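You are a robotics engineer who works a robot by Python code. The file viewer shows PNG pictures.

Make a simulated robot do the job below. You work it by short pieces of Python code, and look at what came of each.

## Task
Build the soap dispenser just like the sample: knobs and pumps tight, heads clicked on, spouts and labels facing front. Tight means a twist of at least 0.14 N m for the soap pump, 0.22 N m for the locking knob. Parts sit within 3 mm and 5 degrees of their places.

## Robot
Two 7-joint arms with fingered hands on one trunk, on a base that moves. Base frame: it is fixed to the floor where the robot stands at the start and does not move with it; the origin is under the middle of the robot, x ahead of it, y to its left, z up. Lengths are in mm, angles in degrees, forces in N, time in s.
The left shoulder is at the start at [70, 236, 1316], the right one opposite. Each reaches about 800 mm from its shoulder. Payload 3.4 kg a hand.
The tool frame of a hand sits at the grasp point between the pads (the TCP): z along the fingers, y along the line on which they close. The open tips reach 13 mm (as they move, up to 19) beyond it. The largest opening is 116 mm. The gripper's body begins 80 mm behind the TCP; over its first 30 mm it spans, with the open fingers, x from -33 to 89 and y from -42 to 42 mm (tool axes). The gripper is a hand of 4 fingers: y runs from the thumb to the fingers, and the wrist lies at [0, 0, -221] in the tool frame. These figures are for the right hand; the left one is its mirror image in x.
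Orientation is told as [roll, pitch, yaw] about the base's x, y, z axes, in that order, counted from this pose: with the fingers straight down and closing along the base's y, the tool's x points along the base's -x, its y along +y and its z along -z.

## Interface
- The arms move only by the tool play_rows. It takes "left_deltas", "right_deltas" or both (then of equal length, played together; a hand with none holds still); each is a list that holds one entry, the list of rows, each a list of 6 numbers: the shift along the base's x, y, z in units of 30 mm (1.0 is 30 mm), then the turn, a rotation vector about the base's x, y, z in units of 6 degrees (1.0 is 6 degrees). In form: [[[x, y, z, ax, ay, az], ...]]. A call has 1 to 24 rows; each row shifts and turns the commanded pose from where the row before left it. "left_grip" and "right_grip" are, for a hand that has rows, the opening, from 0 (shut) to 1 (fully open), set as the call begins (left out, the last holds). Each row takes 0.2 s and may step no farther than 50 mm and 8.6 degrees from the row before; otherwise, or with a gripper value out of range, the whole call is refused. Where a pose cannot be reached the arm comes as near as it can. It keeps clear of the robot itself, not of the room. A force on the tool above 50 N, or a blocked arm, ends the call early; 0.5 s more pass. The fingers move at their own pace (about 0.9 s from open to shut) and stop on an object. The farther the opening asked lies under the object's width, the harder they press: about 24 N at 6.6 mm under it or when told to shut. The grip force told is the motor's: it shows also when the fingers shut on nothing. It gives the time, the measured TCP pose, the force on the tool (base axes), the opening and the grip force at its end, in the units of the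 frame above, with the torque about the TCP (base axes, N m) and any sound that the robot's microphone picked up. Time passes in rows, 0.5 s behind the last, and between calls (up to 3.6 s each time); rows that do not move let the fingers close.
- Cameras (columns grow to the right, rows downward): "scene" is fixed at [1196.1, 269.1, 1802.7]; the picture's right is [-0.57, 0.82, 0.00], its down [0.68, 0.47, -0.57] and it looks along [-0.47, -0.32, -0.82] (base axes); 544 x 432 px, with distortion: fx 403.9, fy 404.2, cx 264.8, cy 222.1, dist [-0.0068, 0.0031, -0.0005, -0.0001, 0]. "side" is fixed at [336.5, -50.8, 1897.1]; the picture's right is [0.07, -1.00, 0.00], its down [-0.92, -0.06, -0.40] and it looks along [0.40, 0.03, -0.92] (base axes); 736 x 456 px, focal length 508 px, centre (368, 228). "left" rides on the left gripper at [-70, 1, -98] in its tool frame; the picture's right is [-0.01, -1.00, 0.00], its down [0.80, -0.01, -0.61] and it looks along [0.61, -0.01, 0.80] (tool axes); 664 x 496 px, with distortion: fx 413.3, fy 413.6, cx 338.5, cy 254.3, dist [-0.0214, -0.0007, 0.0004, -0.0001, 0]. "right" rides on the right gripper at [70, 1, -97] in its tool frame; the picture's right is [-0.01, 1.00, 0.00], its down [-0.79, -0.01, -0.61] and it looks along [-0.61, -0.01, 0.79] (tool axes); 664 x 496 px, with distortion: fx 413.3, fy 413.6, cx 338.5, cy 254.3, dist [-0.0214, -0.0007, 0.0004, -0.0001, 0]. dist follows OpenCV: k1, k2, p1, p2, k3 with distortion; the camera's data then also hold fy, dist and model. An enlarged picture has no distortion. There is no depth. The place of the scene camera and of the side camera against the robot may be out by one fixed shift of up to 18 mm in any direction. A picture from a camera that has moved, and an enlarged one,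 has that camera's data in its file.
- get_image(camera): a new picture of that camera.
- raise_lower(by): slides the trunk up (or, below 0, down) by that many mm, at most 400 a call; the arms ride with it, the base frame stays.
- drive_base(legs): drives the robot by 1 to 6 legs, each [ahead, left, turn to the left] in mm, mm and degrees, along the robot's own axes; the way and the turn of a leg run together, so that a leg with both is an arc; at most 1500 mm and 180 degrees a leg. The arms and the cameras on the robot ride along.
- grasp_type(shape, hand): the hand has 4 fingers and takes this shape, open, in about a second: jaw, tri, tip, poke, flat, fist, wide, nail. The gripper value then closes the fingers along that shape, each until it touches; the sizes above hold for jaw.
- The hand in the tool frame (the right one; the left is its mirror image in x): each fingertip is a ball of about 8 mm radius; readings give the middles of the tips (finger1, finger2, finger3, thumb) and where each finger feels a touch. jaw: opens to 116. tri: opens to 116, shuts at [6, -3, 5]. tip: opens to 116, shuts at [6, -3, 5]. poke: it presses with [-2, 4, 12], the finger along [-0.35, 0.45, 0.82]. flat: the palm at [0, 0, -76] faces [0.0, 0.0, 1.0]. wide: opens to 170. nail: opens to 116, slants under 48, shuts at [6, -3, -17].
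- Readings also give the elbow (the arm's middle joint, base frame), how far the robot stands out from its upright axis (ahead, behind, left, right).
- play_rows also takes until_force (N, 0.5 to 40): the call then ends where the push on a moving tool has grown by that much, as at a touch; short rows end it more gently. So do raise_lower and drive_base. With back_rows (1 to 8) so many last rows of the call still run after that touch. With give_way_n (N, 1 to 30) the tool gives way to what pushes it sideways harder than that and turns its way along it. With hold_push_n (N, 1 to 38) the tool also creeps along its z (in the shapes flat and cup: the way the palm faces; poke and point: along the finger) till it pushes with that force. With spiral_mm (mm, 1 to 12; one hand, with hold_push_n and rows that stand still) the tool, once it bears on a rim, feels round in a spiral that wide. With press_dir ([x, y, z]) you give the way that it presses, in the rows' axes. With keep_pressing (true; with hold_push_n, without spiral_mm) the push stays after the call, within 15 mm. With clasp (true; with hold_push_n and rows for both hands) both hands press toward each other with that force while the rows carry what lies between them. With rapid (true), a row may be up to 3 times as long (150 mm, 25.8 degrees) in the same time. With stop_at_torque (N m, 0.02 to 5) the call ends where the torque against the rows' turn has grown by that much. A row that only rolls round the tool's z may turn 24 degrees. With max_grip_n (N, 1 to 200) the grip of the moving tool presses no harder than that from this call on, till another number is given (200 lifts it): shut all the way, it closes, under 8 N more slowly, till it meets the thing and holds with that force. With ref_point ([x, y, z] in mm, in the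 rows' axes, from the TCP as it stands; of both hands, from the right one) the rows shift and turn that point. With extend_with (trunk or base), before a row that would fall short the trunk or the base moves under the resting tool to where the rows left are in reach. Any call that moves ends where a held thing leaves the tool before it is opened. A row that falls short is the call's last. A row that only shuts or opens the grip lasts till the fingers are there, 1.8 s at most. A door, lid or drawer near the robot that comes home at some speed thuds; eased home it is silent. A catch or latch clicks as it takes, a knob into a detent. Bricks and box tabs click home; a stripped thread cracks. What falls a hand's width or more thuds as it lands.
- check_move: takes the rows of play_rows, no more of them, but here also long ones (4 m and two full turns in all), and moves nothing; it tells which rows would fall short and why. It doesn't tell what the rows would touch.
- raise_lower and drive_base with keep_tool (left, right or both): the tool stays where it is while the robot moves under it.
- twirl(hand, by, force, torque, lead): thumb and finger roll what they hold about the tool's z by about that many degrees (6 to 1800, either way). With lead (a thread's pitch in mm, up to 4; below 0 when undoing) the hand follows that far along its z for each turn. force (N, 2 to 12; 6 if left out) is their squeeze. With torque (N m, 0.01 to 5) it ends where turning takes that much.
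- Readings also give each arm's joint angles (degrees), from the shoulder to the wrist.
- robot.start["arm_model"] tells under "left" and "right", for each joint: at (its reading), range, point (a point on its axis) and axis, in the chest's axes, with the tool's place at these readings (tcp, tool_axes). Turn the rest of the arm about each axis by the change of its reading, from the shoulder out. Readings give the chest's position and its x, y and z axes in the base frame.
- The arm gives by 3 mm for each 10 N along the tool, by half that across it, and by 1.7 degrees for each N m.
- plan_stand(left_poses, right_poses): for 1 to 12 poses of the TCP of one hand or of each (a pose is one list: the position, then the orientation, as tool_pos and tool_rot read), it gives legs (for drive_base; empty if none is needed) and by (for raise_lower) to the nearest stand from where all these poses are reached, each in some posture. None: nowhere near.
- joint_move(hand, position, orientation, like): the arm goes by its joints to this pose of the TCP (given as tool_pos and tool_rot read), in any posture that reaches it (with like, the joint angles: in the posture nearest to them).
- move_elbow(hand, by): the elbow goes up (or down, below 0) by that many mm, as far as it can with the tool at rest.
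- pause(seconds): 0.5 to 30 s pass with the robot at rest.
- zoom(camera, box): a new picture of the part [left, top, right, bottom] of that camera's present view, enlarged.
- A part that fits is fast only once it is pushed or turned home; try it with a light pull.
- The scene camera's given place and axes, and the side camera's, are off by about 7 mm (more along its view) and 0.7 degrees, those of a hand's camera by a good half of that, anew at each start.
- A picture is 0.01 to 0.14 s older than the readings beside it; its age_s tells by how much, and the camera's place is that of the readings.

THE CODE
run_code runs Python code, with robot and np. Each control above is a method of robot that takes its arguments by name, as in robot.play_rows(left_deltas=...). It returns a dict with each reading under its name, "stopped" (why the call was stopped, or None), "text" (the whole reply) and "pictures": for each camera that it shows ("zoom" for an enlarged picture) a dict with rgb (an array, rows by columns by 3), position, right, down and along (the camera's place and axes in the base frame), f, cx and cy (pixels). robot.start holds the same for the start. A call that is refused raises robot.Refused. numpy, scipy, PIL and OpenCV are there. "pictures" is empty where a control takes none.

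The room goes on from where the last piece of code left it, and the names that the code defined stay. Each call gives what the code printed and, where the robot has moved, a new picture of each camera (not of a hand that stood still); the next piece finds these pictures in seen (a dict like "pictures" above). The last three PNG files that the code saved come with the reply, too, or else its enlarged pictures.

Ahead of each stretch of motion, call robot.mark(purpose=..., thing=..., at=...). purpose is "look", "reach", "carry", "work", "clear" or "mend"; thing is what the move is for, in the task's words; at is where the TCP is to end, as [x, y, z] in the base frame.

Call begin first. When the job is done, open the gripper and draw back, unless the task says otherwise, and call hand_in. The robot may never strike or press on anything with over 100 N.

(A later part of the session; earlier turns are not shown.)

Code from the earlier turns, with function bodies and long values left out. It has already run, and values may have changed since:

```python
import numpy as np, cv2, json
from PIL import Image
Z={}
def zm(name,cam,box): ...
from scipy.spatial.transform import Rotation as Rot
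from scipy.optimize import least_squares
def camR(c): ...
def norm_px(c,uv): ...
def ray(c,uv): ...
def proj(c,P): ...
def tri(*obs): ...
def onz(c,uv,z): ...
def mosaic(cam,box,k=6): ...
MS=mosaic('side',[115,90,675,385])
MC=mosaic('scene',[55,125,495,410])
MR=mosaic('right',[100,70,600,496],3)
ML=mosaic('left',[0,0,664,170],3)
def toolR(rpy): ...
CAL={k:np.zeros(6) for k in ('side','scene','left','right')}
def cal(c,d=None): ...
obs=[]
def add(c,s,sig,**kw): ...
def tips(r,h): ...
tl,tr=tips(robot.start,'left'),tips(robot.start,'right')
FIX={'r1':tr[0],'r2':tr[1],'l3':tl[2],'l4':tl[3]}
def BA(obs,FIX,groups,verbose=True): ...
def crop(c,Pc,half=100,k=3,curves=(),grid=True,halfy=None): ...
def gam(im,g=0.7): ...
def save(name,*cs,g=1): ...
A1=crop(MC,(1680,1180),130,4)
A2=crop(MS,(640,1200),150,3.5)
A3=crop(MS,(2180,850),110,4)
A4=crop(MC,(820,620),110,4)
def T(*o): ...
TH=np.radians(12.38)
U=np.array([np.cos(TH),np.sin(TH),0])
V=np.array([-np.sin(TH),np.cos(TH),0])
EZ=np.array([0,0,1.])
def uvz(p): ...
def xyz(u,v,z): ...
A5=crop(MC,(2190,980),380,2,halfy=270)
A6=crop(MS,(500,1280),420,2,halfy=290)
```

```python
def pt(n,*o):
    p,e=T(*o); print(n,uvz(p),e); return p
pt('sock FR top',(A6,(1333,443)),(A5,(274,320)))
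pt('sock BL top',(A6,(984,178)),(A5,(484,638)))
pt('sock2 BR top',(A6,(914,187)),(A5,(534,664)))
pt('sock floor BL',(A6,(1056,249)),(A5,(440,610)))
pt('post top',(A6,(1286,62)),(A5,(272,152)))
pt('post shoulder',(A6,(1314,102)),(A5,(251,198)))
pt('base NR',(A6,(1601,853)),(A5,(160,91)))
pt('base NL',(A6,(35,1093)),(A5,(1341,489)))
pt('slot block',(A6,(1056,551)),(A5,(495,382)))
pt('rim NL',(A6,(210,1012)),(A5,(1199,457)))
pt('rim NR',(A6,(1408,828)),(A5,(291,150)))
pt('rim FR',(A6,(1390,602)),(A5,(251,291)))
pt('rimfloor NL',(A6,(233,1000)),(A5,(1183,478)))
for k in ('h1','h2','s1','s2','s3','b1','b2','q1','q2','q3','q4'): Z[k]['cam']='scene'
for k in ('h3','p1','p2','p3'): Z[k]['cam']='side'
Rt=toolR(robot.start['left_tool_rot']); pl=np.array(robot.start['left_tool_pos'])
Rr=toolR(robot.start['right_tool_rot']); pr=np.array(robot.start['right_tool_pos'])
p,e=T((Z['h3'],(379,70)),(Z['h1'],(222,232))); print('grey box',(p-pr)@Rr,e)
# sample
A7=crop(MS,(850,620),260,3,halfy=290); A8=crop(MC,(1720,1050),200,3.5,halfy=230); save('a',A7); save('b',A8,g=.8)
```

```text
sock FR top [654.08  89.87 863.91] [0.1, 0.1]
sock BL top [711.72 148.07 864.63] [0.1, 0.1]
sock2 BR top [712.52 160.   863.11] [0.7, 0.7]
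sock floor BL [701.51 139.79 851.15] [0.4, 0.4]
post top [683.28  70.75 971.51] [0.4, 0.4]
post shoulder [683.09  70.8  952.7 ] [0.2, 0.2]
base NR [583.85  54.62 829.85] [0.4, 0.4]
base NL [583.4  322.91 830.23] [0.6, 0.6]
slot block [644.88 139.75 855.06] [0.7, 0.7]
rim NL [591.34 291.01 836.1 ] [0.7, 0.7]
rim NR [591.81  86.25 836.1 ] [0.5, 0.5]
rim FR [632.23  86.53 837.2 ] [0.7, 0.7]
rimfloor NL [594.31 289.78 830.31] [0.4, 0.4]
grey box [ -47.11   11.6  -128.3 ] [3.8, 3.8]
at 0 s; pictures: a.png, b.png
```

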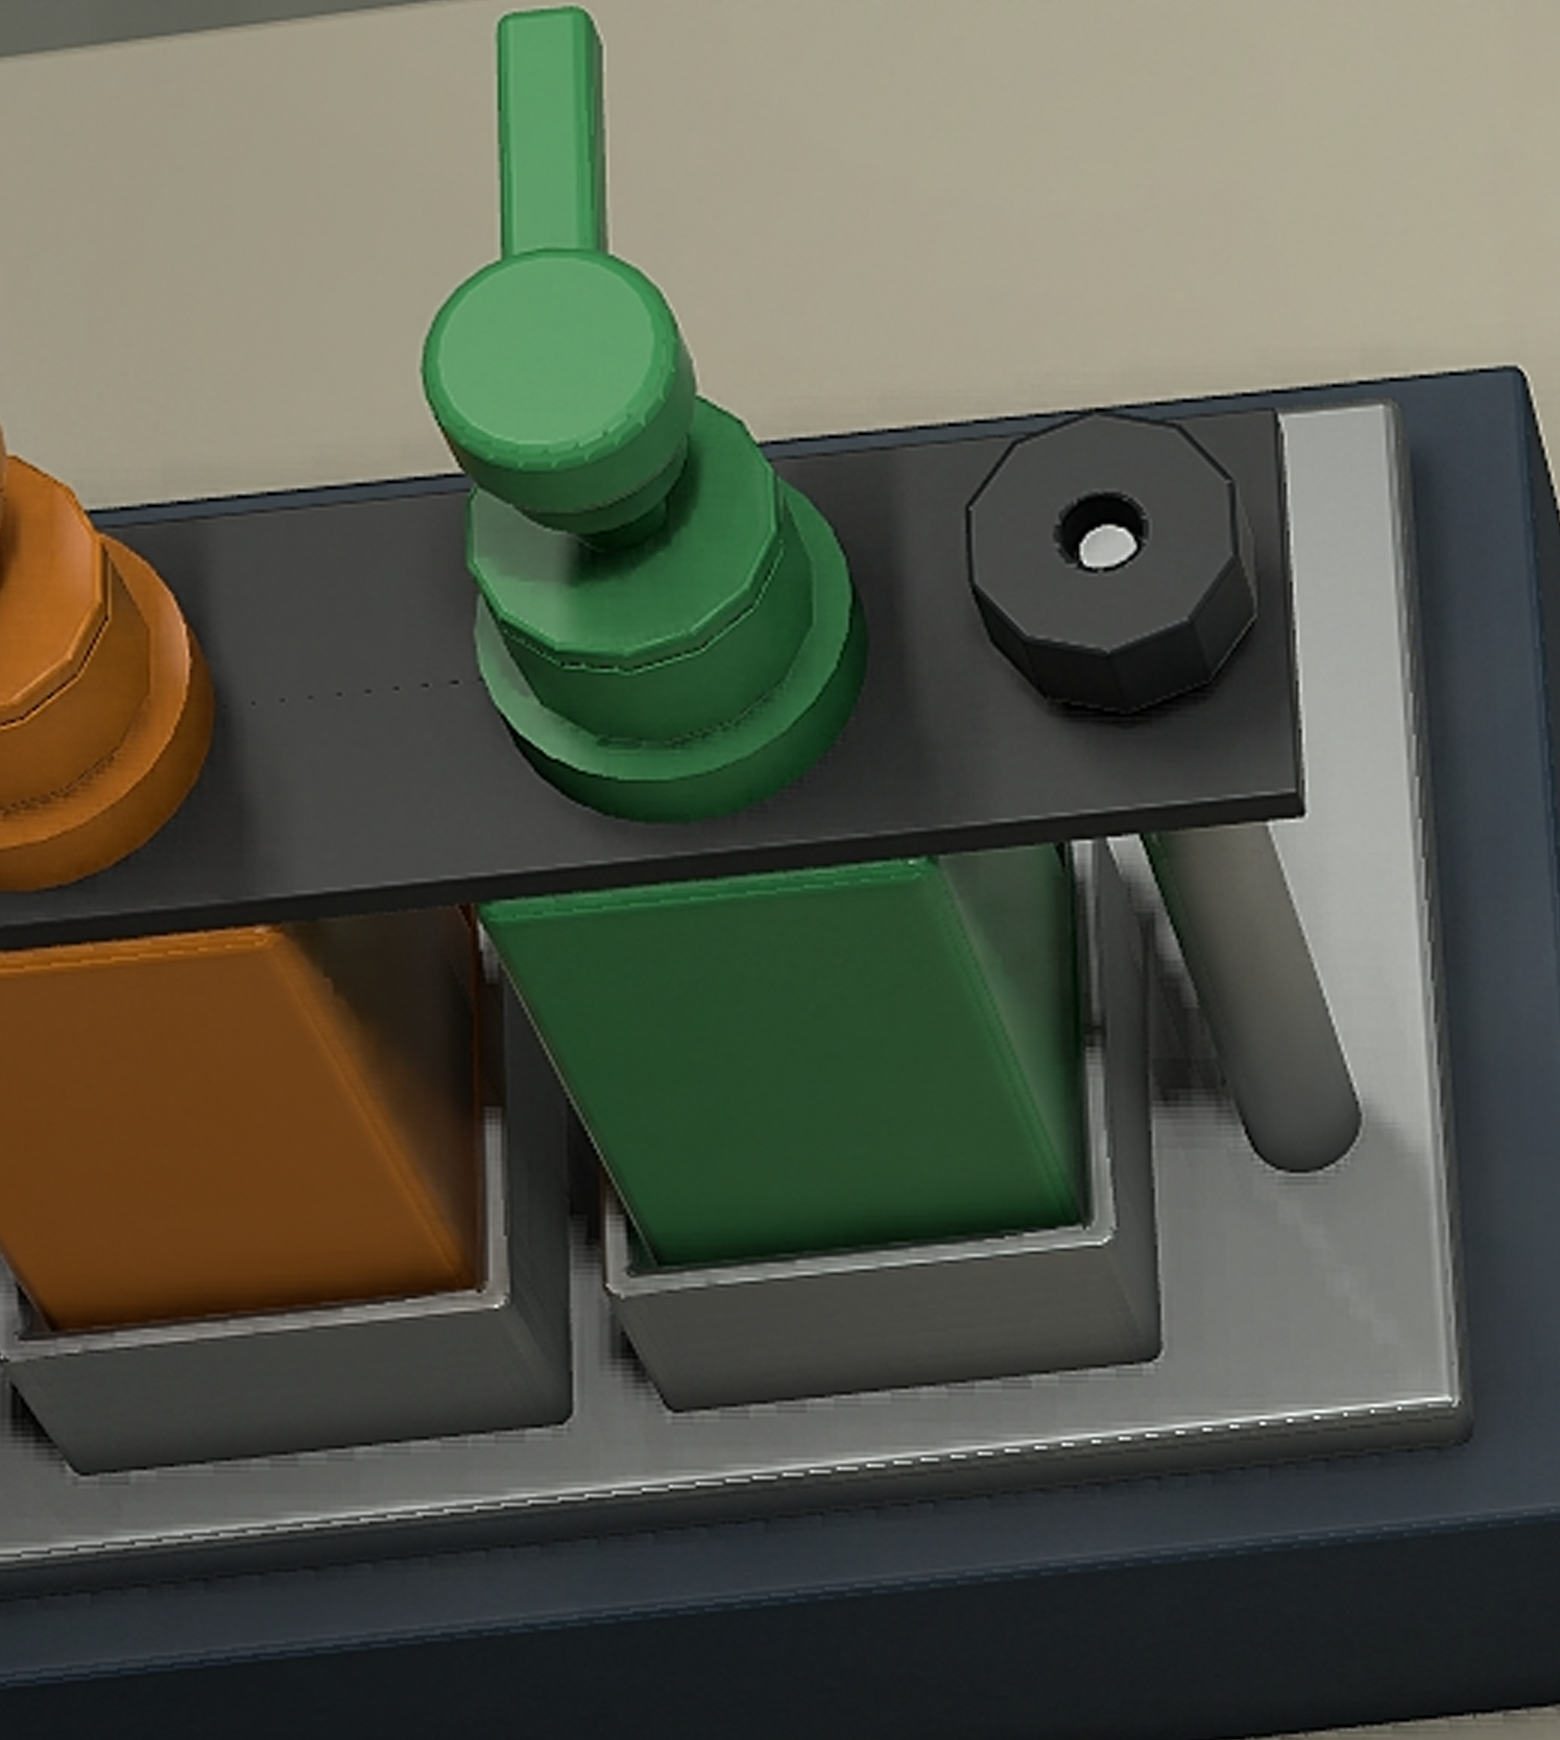

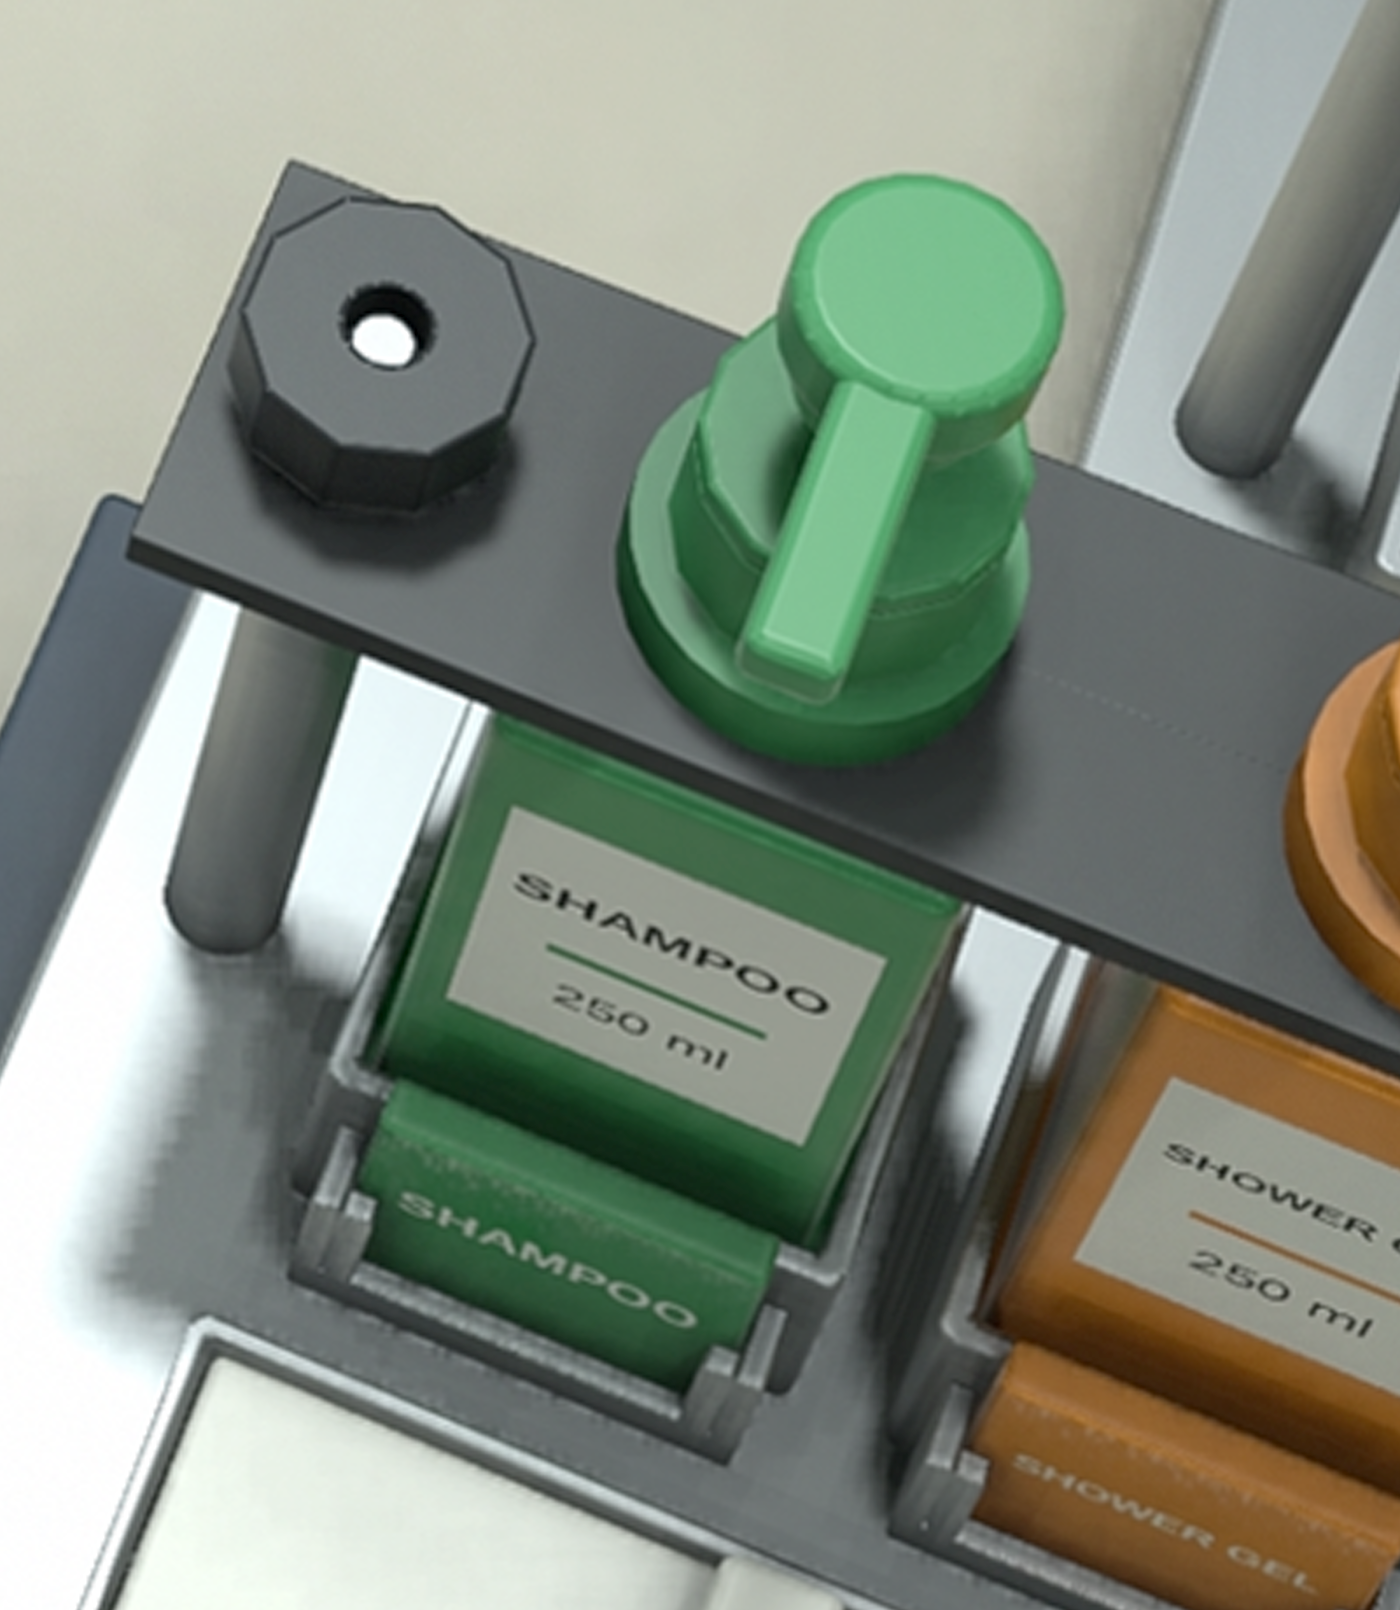

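```python
k=pt('knob top',(A7,(1101,532)),(A8,(388,325)))
pt('stud top',(A7,(1109,548)),(A8,(383,341)))
b=pt('bar corner back top',(A7,(1302,790)),(A8,(293,160)))
pt('bar corner front top',(A7,(1277,410)),(A8,(131,535)))
h=pt('head top',(A7,(549,350)),(A8,(926,283)))
pt('spout tip top',(A7,(543,14)),(A8,(797,642)))
pt('plate BR',(A7,(1455,1400)),(A8,(1455,1400)))
def onax(c,uv,Pax):   # height at which the ray passes the vertical axis through Pax
    o,d=ray(cal(c),uv); t=np.dot(Pax[:2]-o[:2],d[:2])/np.dot(d[:2],d[:2]); p=o+t*d; return p[2],np.linalg.norm(p[:2]-Pax[:2])
print('post foot',onax(A7,(1302,1117),k),onax(A8,(224,902),k))
print('collar top',onax(A7,(623,522),h),onax(A8,(865,455),h))
print('ring top',onax(A7,(664,612),h),onax(A8,(829,545),h))
def onu(c,uv,u):
    o,d=ray(cal(c),uv); return uvz(o+d*(u-o@U)/(d@U))
uc=uvz(k)[0]
print('tag top back',onu(A8,(400,1080),uc+30.3),onu(A8,(778,1235),uc+30.3),'front',onu(A8,(383,1118),uc+36),onu(A8,(762,1274),uc+36))
print('socket front',onu(A8,(331,1072),uc+29),onu(A8,(838,1285),uc+29))
print('slot top',onu(A8,(345,1126),uc+29),onu(A8,(315,1200),uc+40),onu(A8,(290,1278),uc+40))
A9=crop(MS,(2380,380),330,2.2,halfy=320); A10=crop(MC,(440,760),290,2.5,halfy=290); save('a',A9); save('b',A10,g=.8)
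```

```text
knob top [ 820.3   -25.94 1036.78] [0.3, 0.3]
stud top [ 820.31  -26.08 1033.19] [0.2, 0.2]
bar corner back top [ 796.07  -42.02 1018.7 ] [0.1, 0.1]
bar corner front top [ 843.32  -43.77 1018.32] [0.2, 0.2]
head top [ 821.87   21.76 1084.44] [0.4, 0.4]
spout tip top [ 862.28   20.44 1083.75] [0.1, 0.1]
plate BR [806.66  43.33 852.42] [80.1, 80.1]
post foot (np.float64(893.0125588349024), np.float64(0.110086098130839)) (np.float64(891.2752936833649), np.float64(0.3579083421273492))
collar top (np.float64(1049.3274981628292), np.float64(0.5090429711715145)) (np.float64(1047.9580368057832), np.float64(0.2083161805148755))
ring top (np.float64(1029.7056560234766), np.float64(0.34764018687736997)) (np.float64(1027.5387457622883), np.float64(0.17508116230443282))
tag top back [850.6   -0.99 930.98] [850.6   42.09 928.31] front [856.3   -1.39 932.9 ] [856.3   41.62 930.16]
socket front [849.3   -8.29 923.38] [849.3   50.18 918.52]
slot top [849.3   -5.03 910.89] [860.3   -5.46 914.51] [860.3   -5.38 891.08]
at 0 s; pictures: a.png, b.png
```

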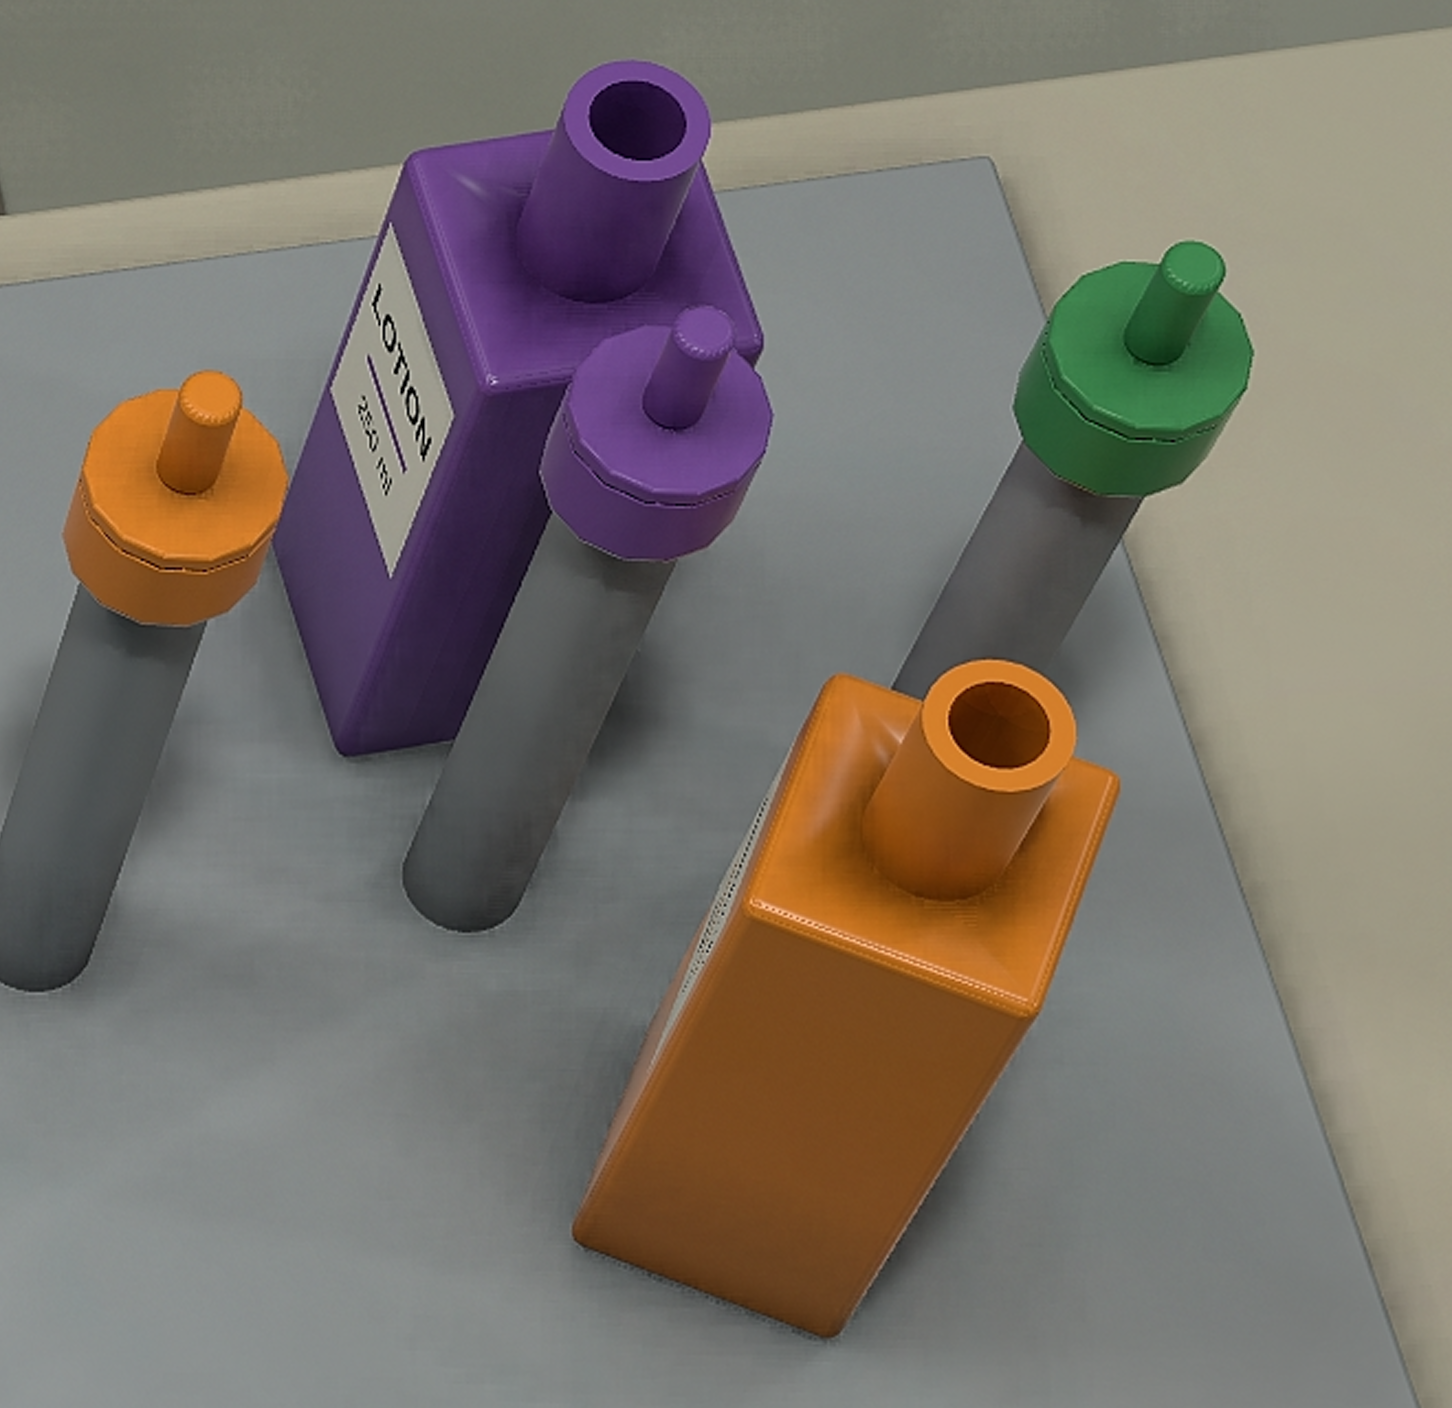

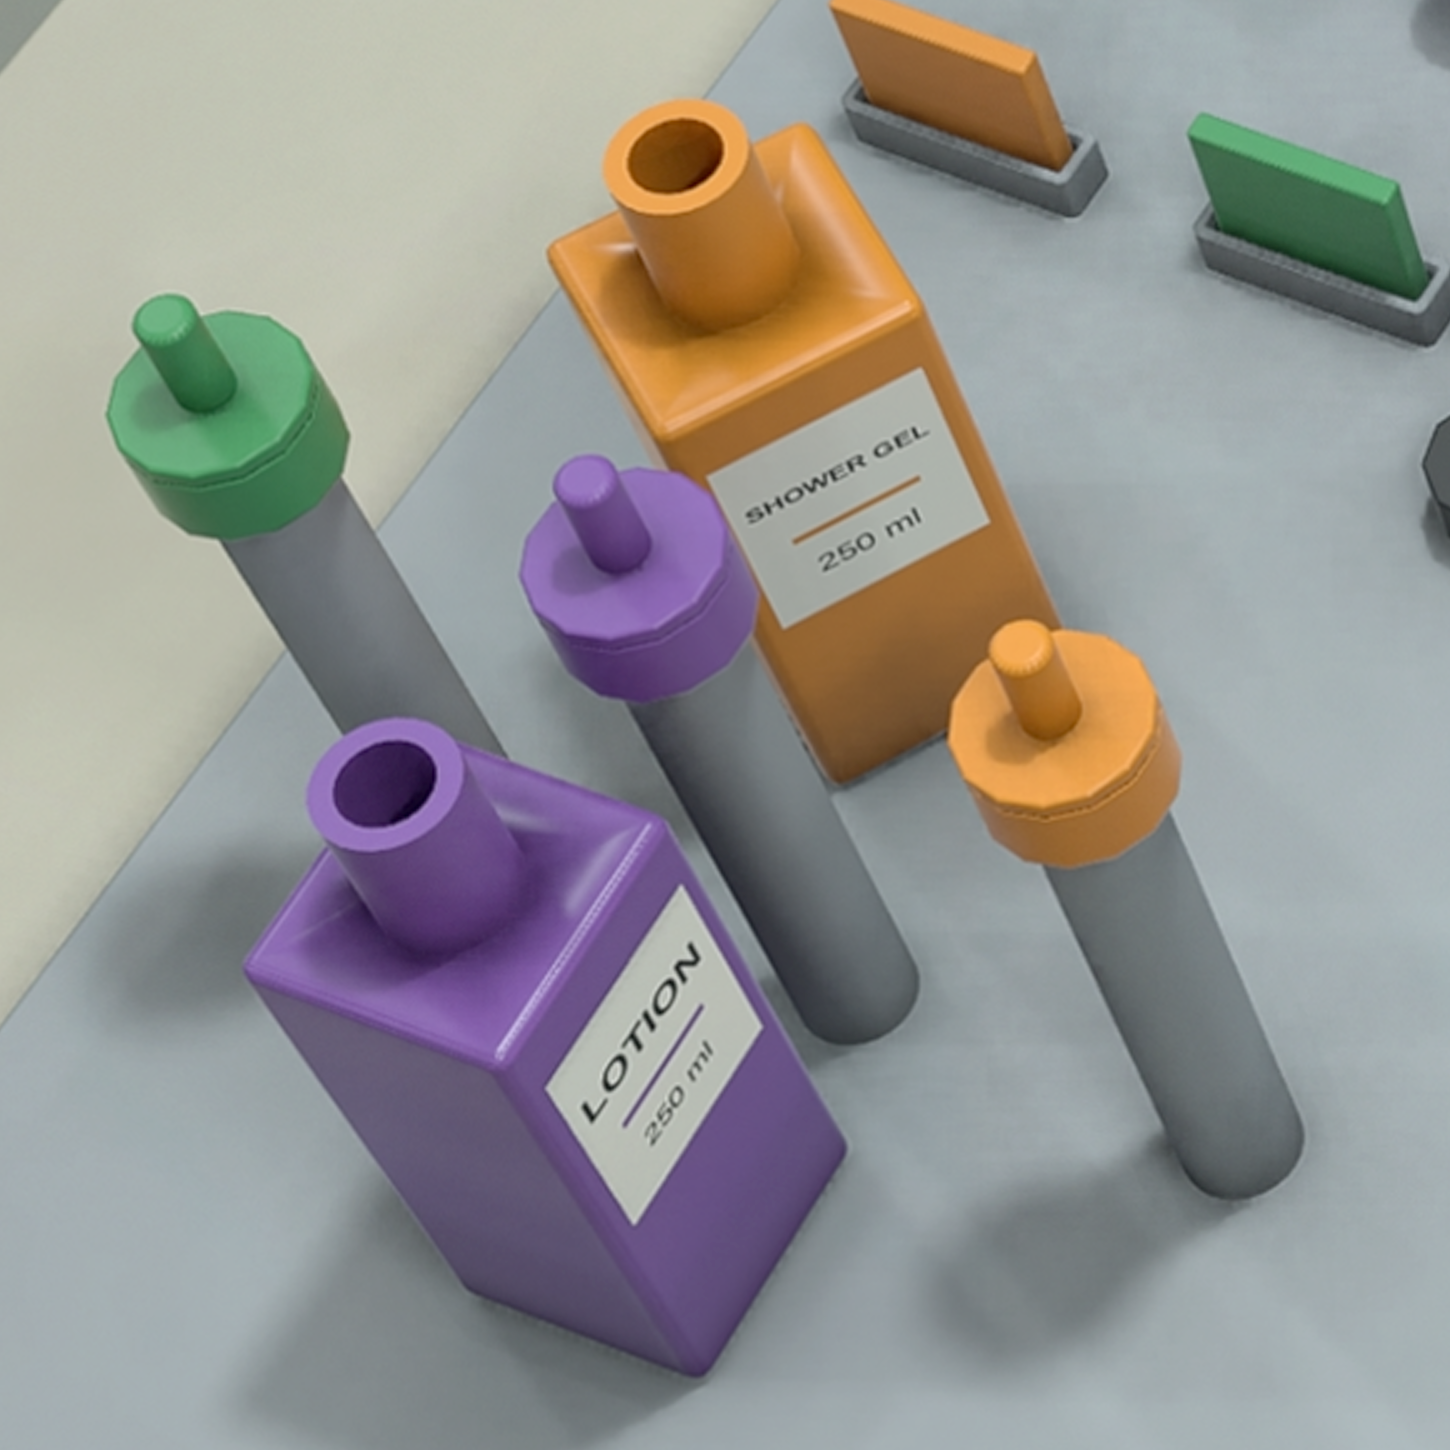

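```python
pt('pb bottom',(A9,(342,756)),(A10,(847,1150)))
pt('pb top near-left',(A9,(484,390)),(A10,(666,822)))
pt('pb top far-left',(A9,(408,155)),(A10,(498,1070)))
pt('ob top a',(A9,(745,912)),(A10,(918,305)))
pt('ob top b',(A9,(1037,1015)),(A10,(808,124)))
pt('ob top c',(A9,(1119,775)),(A10,(548,248)))
pt('ob top d',(A9,(832,675)),(A10,(665,437)))
pt('tube o foot',(A9,(38,937)),(A10,(1240,1140)))
pt('tube p foot',(A9,(462,880)),(A10,(858,990)))
pt('collar o top',(A9,(185,470)),(A10,(1052,716)))
A11=crop(MS,(1950,1200),130,4); A12=crop(MC,(1110,540),110,4.5); save('a',A11,A12,g=.7)
A13=crop(MR,(830,520),110,4.5); A14=crop(MR,(1300,420),130,4); save('b',A13,A14,g=.7)
A15=crop(MS,(1490,1270),130,4); A16=crop(MC,(1430,640),110,4.5); save('c',A15,A16)
```

```text
pb bottom [ 913.19 -502.01  828.49] [0.2, 0.2]
pb top near-left [ 912.79 -501.02  946.54] [0.4, 0.4]
pb top far-left [ 961.11 -500.26  946.2 ] [0.4, 0.4]
ob top a [ 809.46 -518.27  946.38] [0.9, 0.9]
ob top b [ 783.66 -558.43  946.26] [0.2, 0.2]
ob top c [ 824.27 -584.11  947.25] [0.2, 0.2]
ob top d [ 849.71 -543.12  947.34] [0.3, 0.3]
tube o foot [ 884.51 -438.31  828.6 ] [0.1, 0.1]
tube p foot [ 884.78 -517.74  828.1 ] [0.5, 0.5]
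collar o top [ 884.98 -436.9   978.78] [0.3, 0.3]
at 0 s; pictures: none, as the robot has not moved
```

View /workdir/im/a.png

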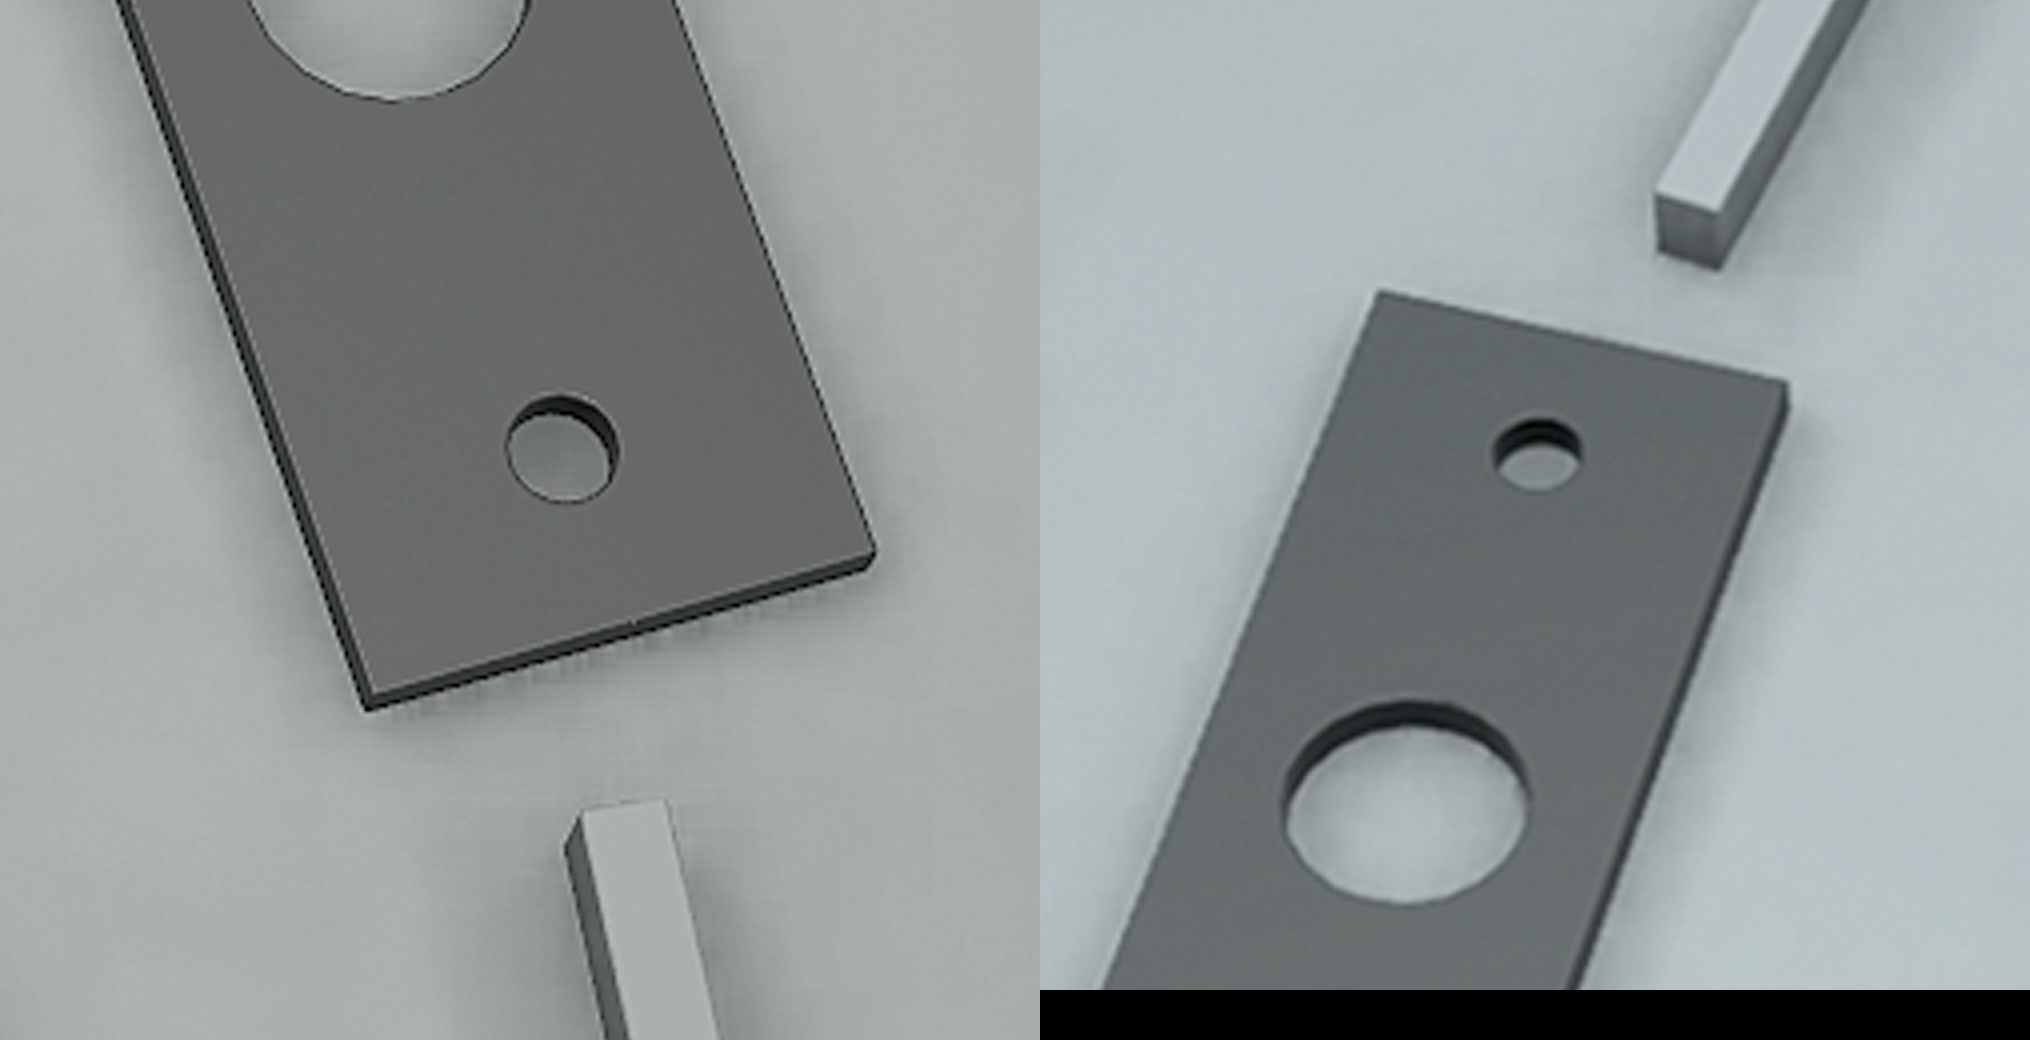

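View /workdir/im/b.png

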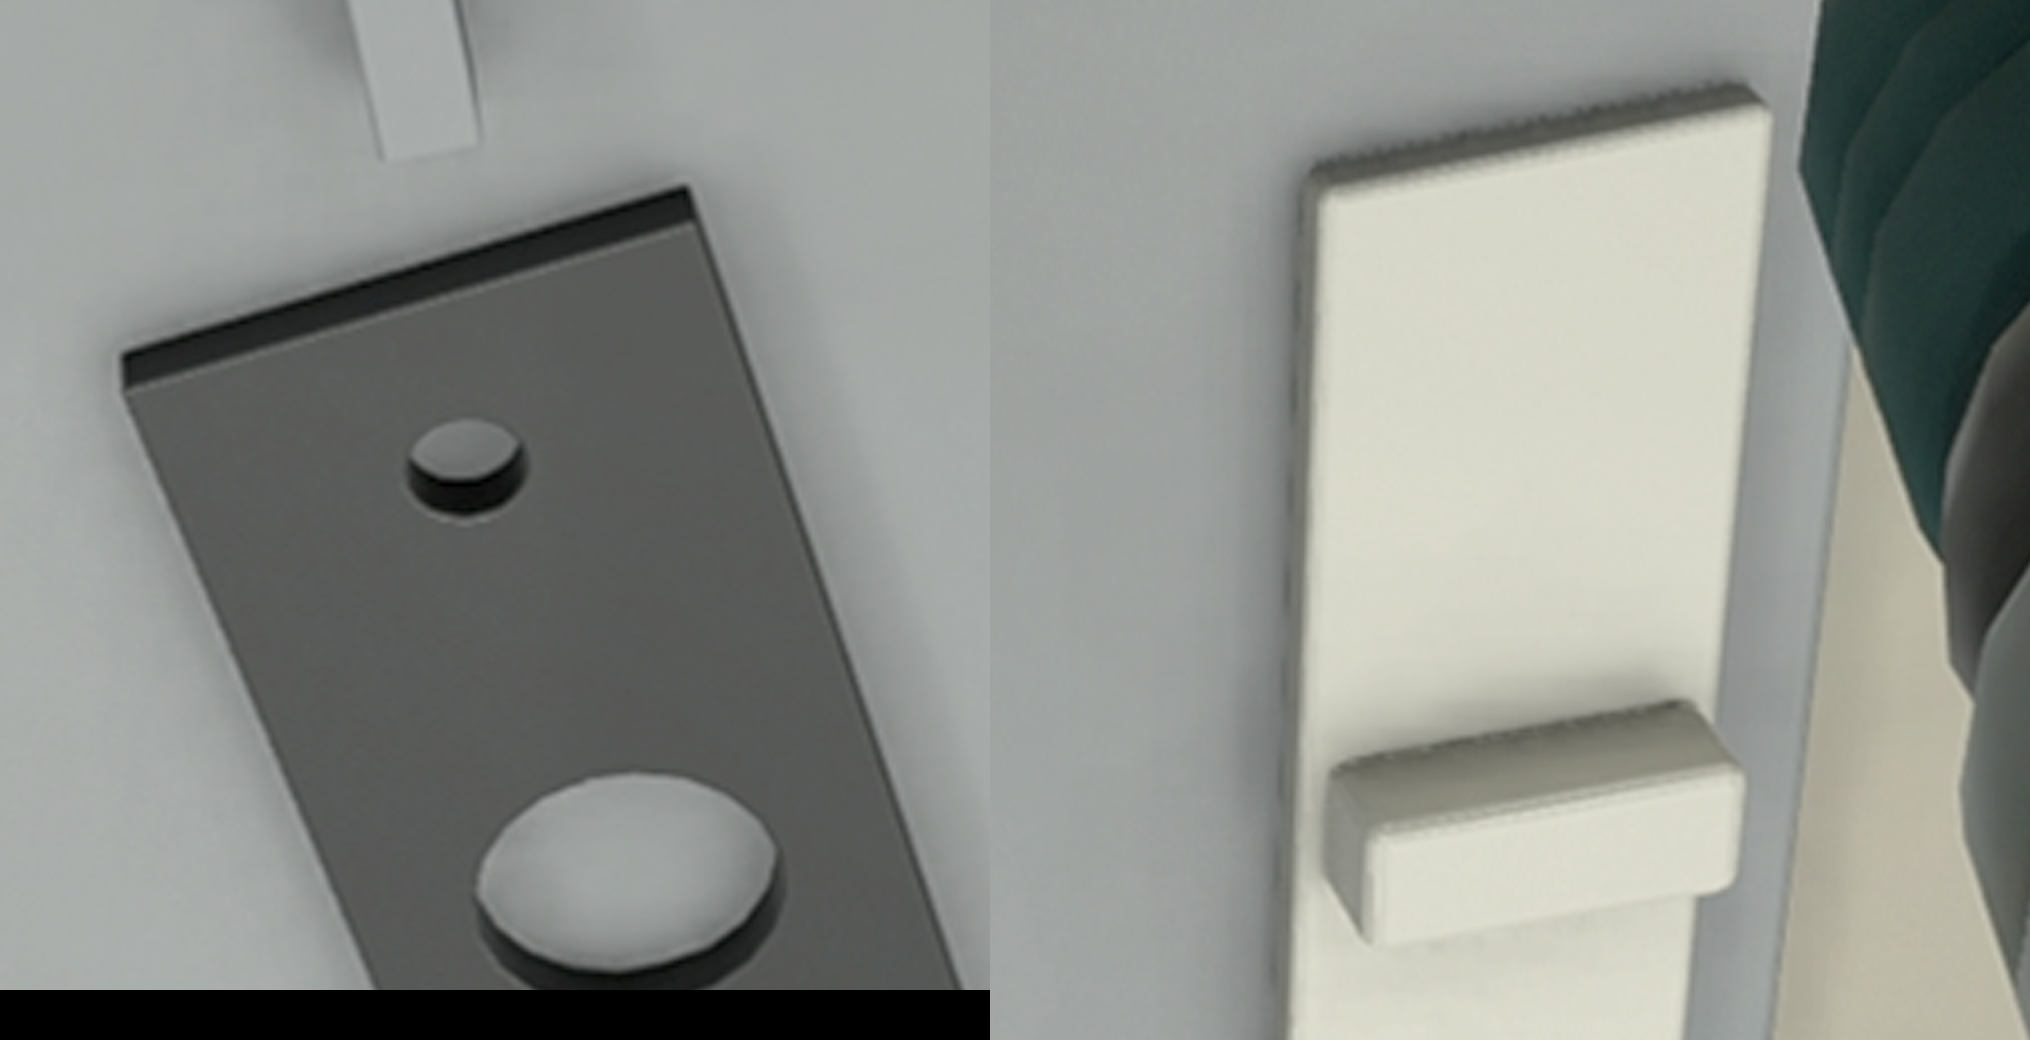

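```python
def RZ(a): return Rot.from_euler('z',a,degrees=True).as_matrix()
YT=12.38
def chk(stand,seq,dz=0):
    ru,rv,rel=stand; c=xyz(ru,rv,0); hd=YT+rel
    p0=np.array(robot.start['left_tool_pos']); y0=0; rows=[]
    for (u,v,z,yaw) in seq:
        p=RZ(-hd)@(xyz(u,v,z)-c)+[2.3,0.5,-dz]; y=yaw+YT-hd
        rows.append(list((p-p0)/30)+[0,0,(y-y0)/6]); p0,y0=p,y
    r=robot.check_move(left_deltas=[[[float(a) for a in q] for q in rows]]); return r['text']
H=(190,-300,-35)
print(chk(H,[(714,-437,1000,-90),(714,-437,868,-90),(714,-437,1000,-90),(650,119,1010,-90),(650,119,870,-90),(650,119,1010,-90),(714,-517,1000,-90),(714,-517,868,-90),(714,-517,1000,-90),(650,259,1010,-90),(650,259,870,-90),(650,259,1010,-90),(714,-597,1000,-90),(714,-597,868,-90)],-80))
print(chk(H,[(683,71,1010,-90),(683,71,965,-90),(683,307,1010,-90),(683,307,965,-90),(683,259,1130,-90),(683,119,1130,-90),(543,-600,1130,-180),(543,-600,930,-180)],-80))
F=(190,-320,-70)
print(chk(F,[(800,-400,1050,-90),(937,-524,1050,-180),(937,-524,930,-180),(937,-524,1100,-180),(885,-597,1130,-180),(885,-597,975,-180),(885,-597,1100,-180),(959,-310,1000,-180),(959,-310,840,-180),(964,-237,840,-180)],-80))
for p in ([190,-300,-35],[190,-320,-70],[210,-300,-35],[220,-320,-70]): print(xyz(p[0],p[1],0))
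```

```text
Traceback (most recent call last):
  File "code18", line 12, in <module>
    print(chk(H,[(714,-437,1000,-90),(714,-437,868,-90),(714,-437,1000,-90),(650,119,1010,-90),(650,119,870,-90),(650,119,1010,-90),(714,-517,1000,-90),(714,-517,868,-90),(714,-517,1000,-90),(650,259,1010,-90),(650,259,870,-90),(650,259,1010,-90),(714,-597,1000,-90),(714,-597,868,-90)],-80))
          ~~~^^^^^^^^^^^^^^^^^^^^^^^^^^^^^^^^^^^^^^^^^^^^^^^^^^^^^^^^^^^^^^^^^^^^^^^^^^^^^^^^^^^^^^^^^^^^^^^^^^^^^^^^^^^^^^^^^^^^^^^^^^^^^^^^^^^^^^^^^^^^^^^^^^^^^^^^^^^^^^^^^^^^^^^^^^^^^^^^^^^^^^^^^^^^^^^^^^^^^^^^^^^^^^^^^^^^^^^^^^^^^^^^^^^^^^^^^^^^^^^^^^^^^^^^^^^^^^^^^^^^^^^^^^^^^^^^^^^^^^
  File "code18", line 10, in chk
    r=robot.check_move(left_deltas=[[[float(a) for a in q] for q in rows]]); return r['text']
Refused: row 14 goes too far
at 0 s; pictures: scene, side
```

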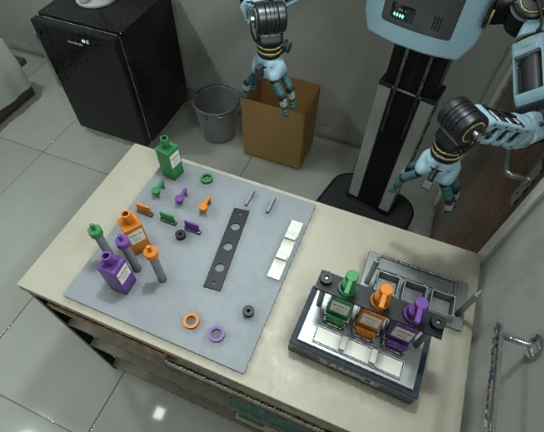

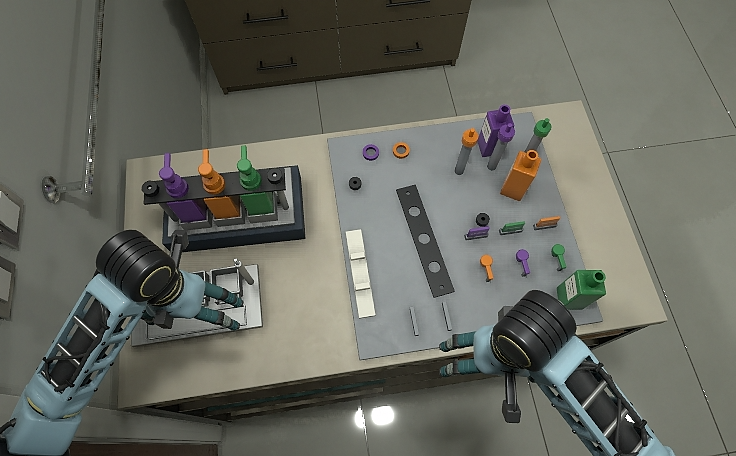

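```python
print(chk(H,[(714,-437,1000,-90),(714,-437,868,-90),(714,-437,1000,-90),(650,259,1010,-90),(650,259,870,-90),(650,259,1010,-90),(714,-597,1000,-90),(714,-597,868,-90)],-80))
print(chk(H,[(683,71,1010,-90),(683,71,965,-90),(683,307,1010,-90),(683,307,965,-90),(683,259,1130,-90),(683,119,1130,-90),(543,-600,1130,-180),(543,-600,930,-180)],-80))
F=(190,-320,-70)
print(chk(F,[(800,-400,1050,-90),(937,-524,1050,-180),(937,-524,930,-180),(937,-524,1100,-180),(885,-597,1130,-180),(885,-597,975,-180),(885,-597,1100,-180),(959,-310,1000,-180),(959,-310,840,-180),(964,-237,840,-180)],-80))
for p in ([190,-300,-35],[190,-320,-70],[210,-300,-35],[220,-320,-70]): print(xyz(p[0],p[1],0))
# table front edge and base outline
for uv in [(100,263),(700,123),(1290,0)]: print('front edge',uvz(onz(cal(MR),uv,819)))
B1=mosaic('left',[320,110,540,290],3); save('base',B1,g=.6)
```

```text
every row is in reach
left fingertips at the last pose, as now bent (base frame): [[665.0, 81.0, 943.0], [643.0, 112.0, 943.0], [535.0, 36.0, 943.0], [557.0, 5.0, 943.0]]
every row is in reach
left fingertips at the last pose, as now bent (base frame): [[484.0, -107.0, 1005.0], [515.0, -85.0, 1005.0], [439.0, 23.0, 1005.0], [408.0, 1.0, 1005.0]]
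every row is in reach
left fingertips at the last pose, as now bent (base frame): [[243.0, 717.0, 915.0], [256.0, 752.0, 915.0], [132.0, 797.0, 915.0], [119.0, 762.0, 915.0]]
[ 249.9  -252.29    0.  ]
[ 254.19 -271.82    0.  ]
[ 269.44 -248.      0.  ]
[ 283.49 -265.39    0.  ]
front edge [ 465.33 -552.59  819.  ]
front edge [ 463.94 -348.1   819.  ]
front edge [ 466.87 -173.14  819.  ]
at 0 s; pictures: scene, side, base.png
```

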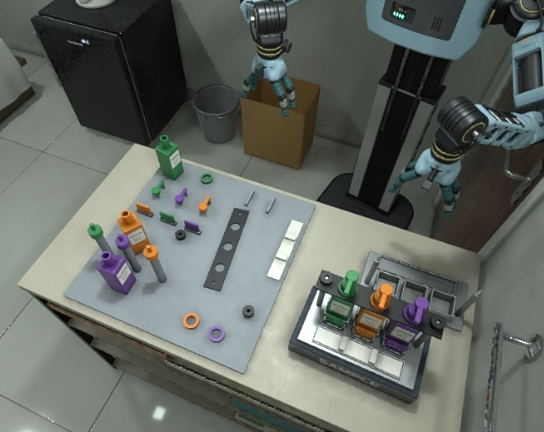

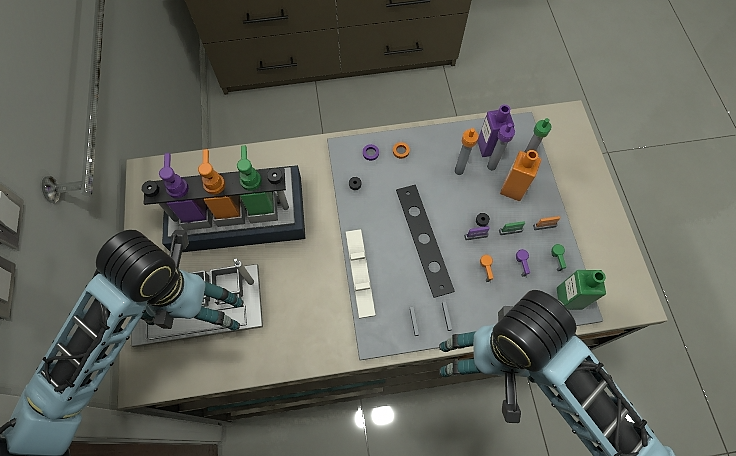

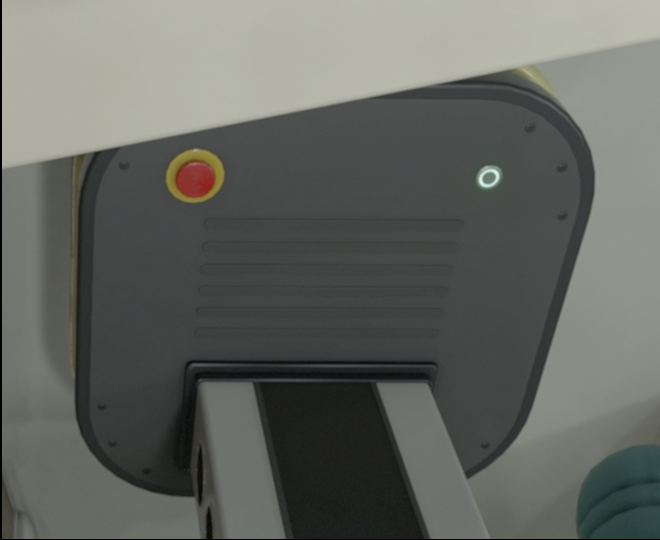

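```python
B2=mosaic('side',[110,300,680,456],3); save('cab',B2,g=.55)
B1c=cal(B1)
for uv in [(76,250),(76,400),(594,170),(525,420),(480,82),(560,105),(545,85),(520,68),(170,495),(100,460),(110,152)]: print(uv,onz(B1c,uv,250),onz(B1c,uv,120))
save('r0',robot.start['pictures']['right'],g=.5)
```

```text
(76, 250) [ 78.63 218.66 250.  ] [  6.59 216.08 120.  ]
(76, 400) [-78.94 216.22 250.  ] [-172.92  213.3   120.  ]
(594, 170) [ 155.09 -202.24  250.  ] [  93.71 -263.43  120.  ]
(525, 420) [ -99.24 -205.89  250.  ] [-196.04 -267.58  120.  ]
(480, 82) [228.62 -93.6  250.  ] [ 177.47 -139.66  120.  ]
(560, 105) [ 210.28 -160.57  250.  ] [ 156.58 -215.95  120.  ]
(545, 85) [ 226.51 -144.77  250.  ] [ 175.07 -197.95  120.  ]
(520, 68) [ 239.99 -122.12  250.  ] [ 190.43 -172.15  120.  ]
(170, 495) [-193.75  121.83  250.  ] [-303.71  105.77  120.  ]
(100, 460) [-150.1   191.99  250.  ] [-253.99  185.7   120.  ]
(110, 152) [168.33 192.58 250.  ] [108.79 186.38 120.  ]
at 0 s; pictures: cab.png, r0.png
```

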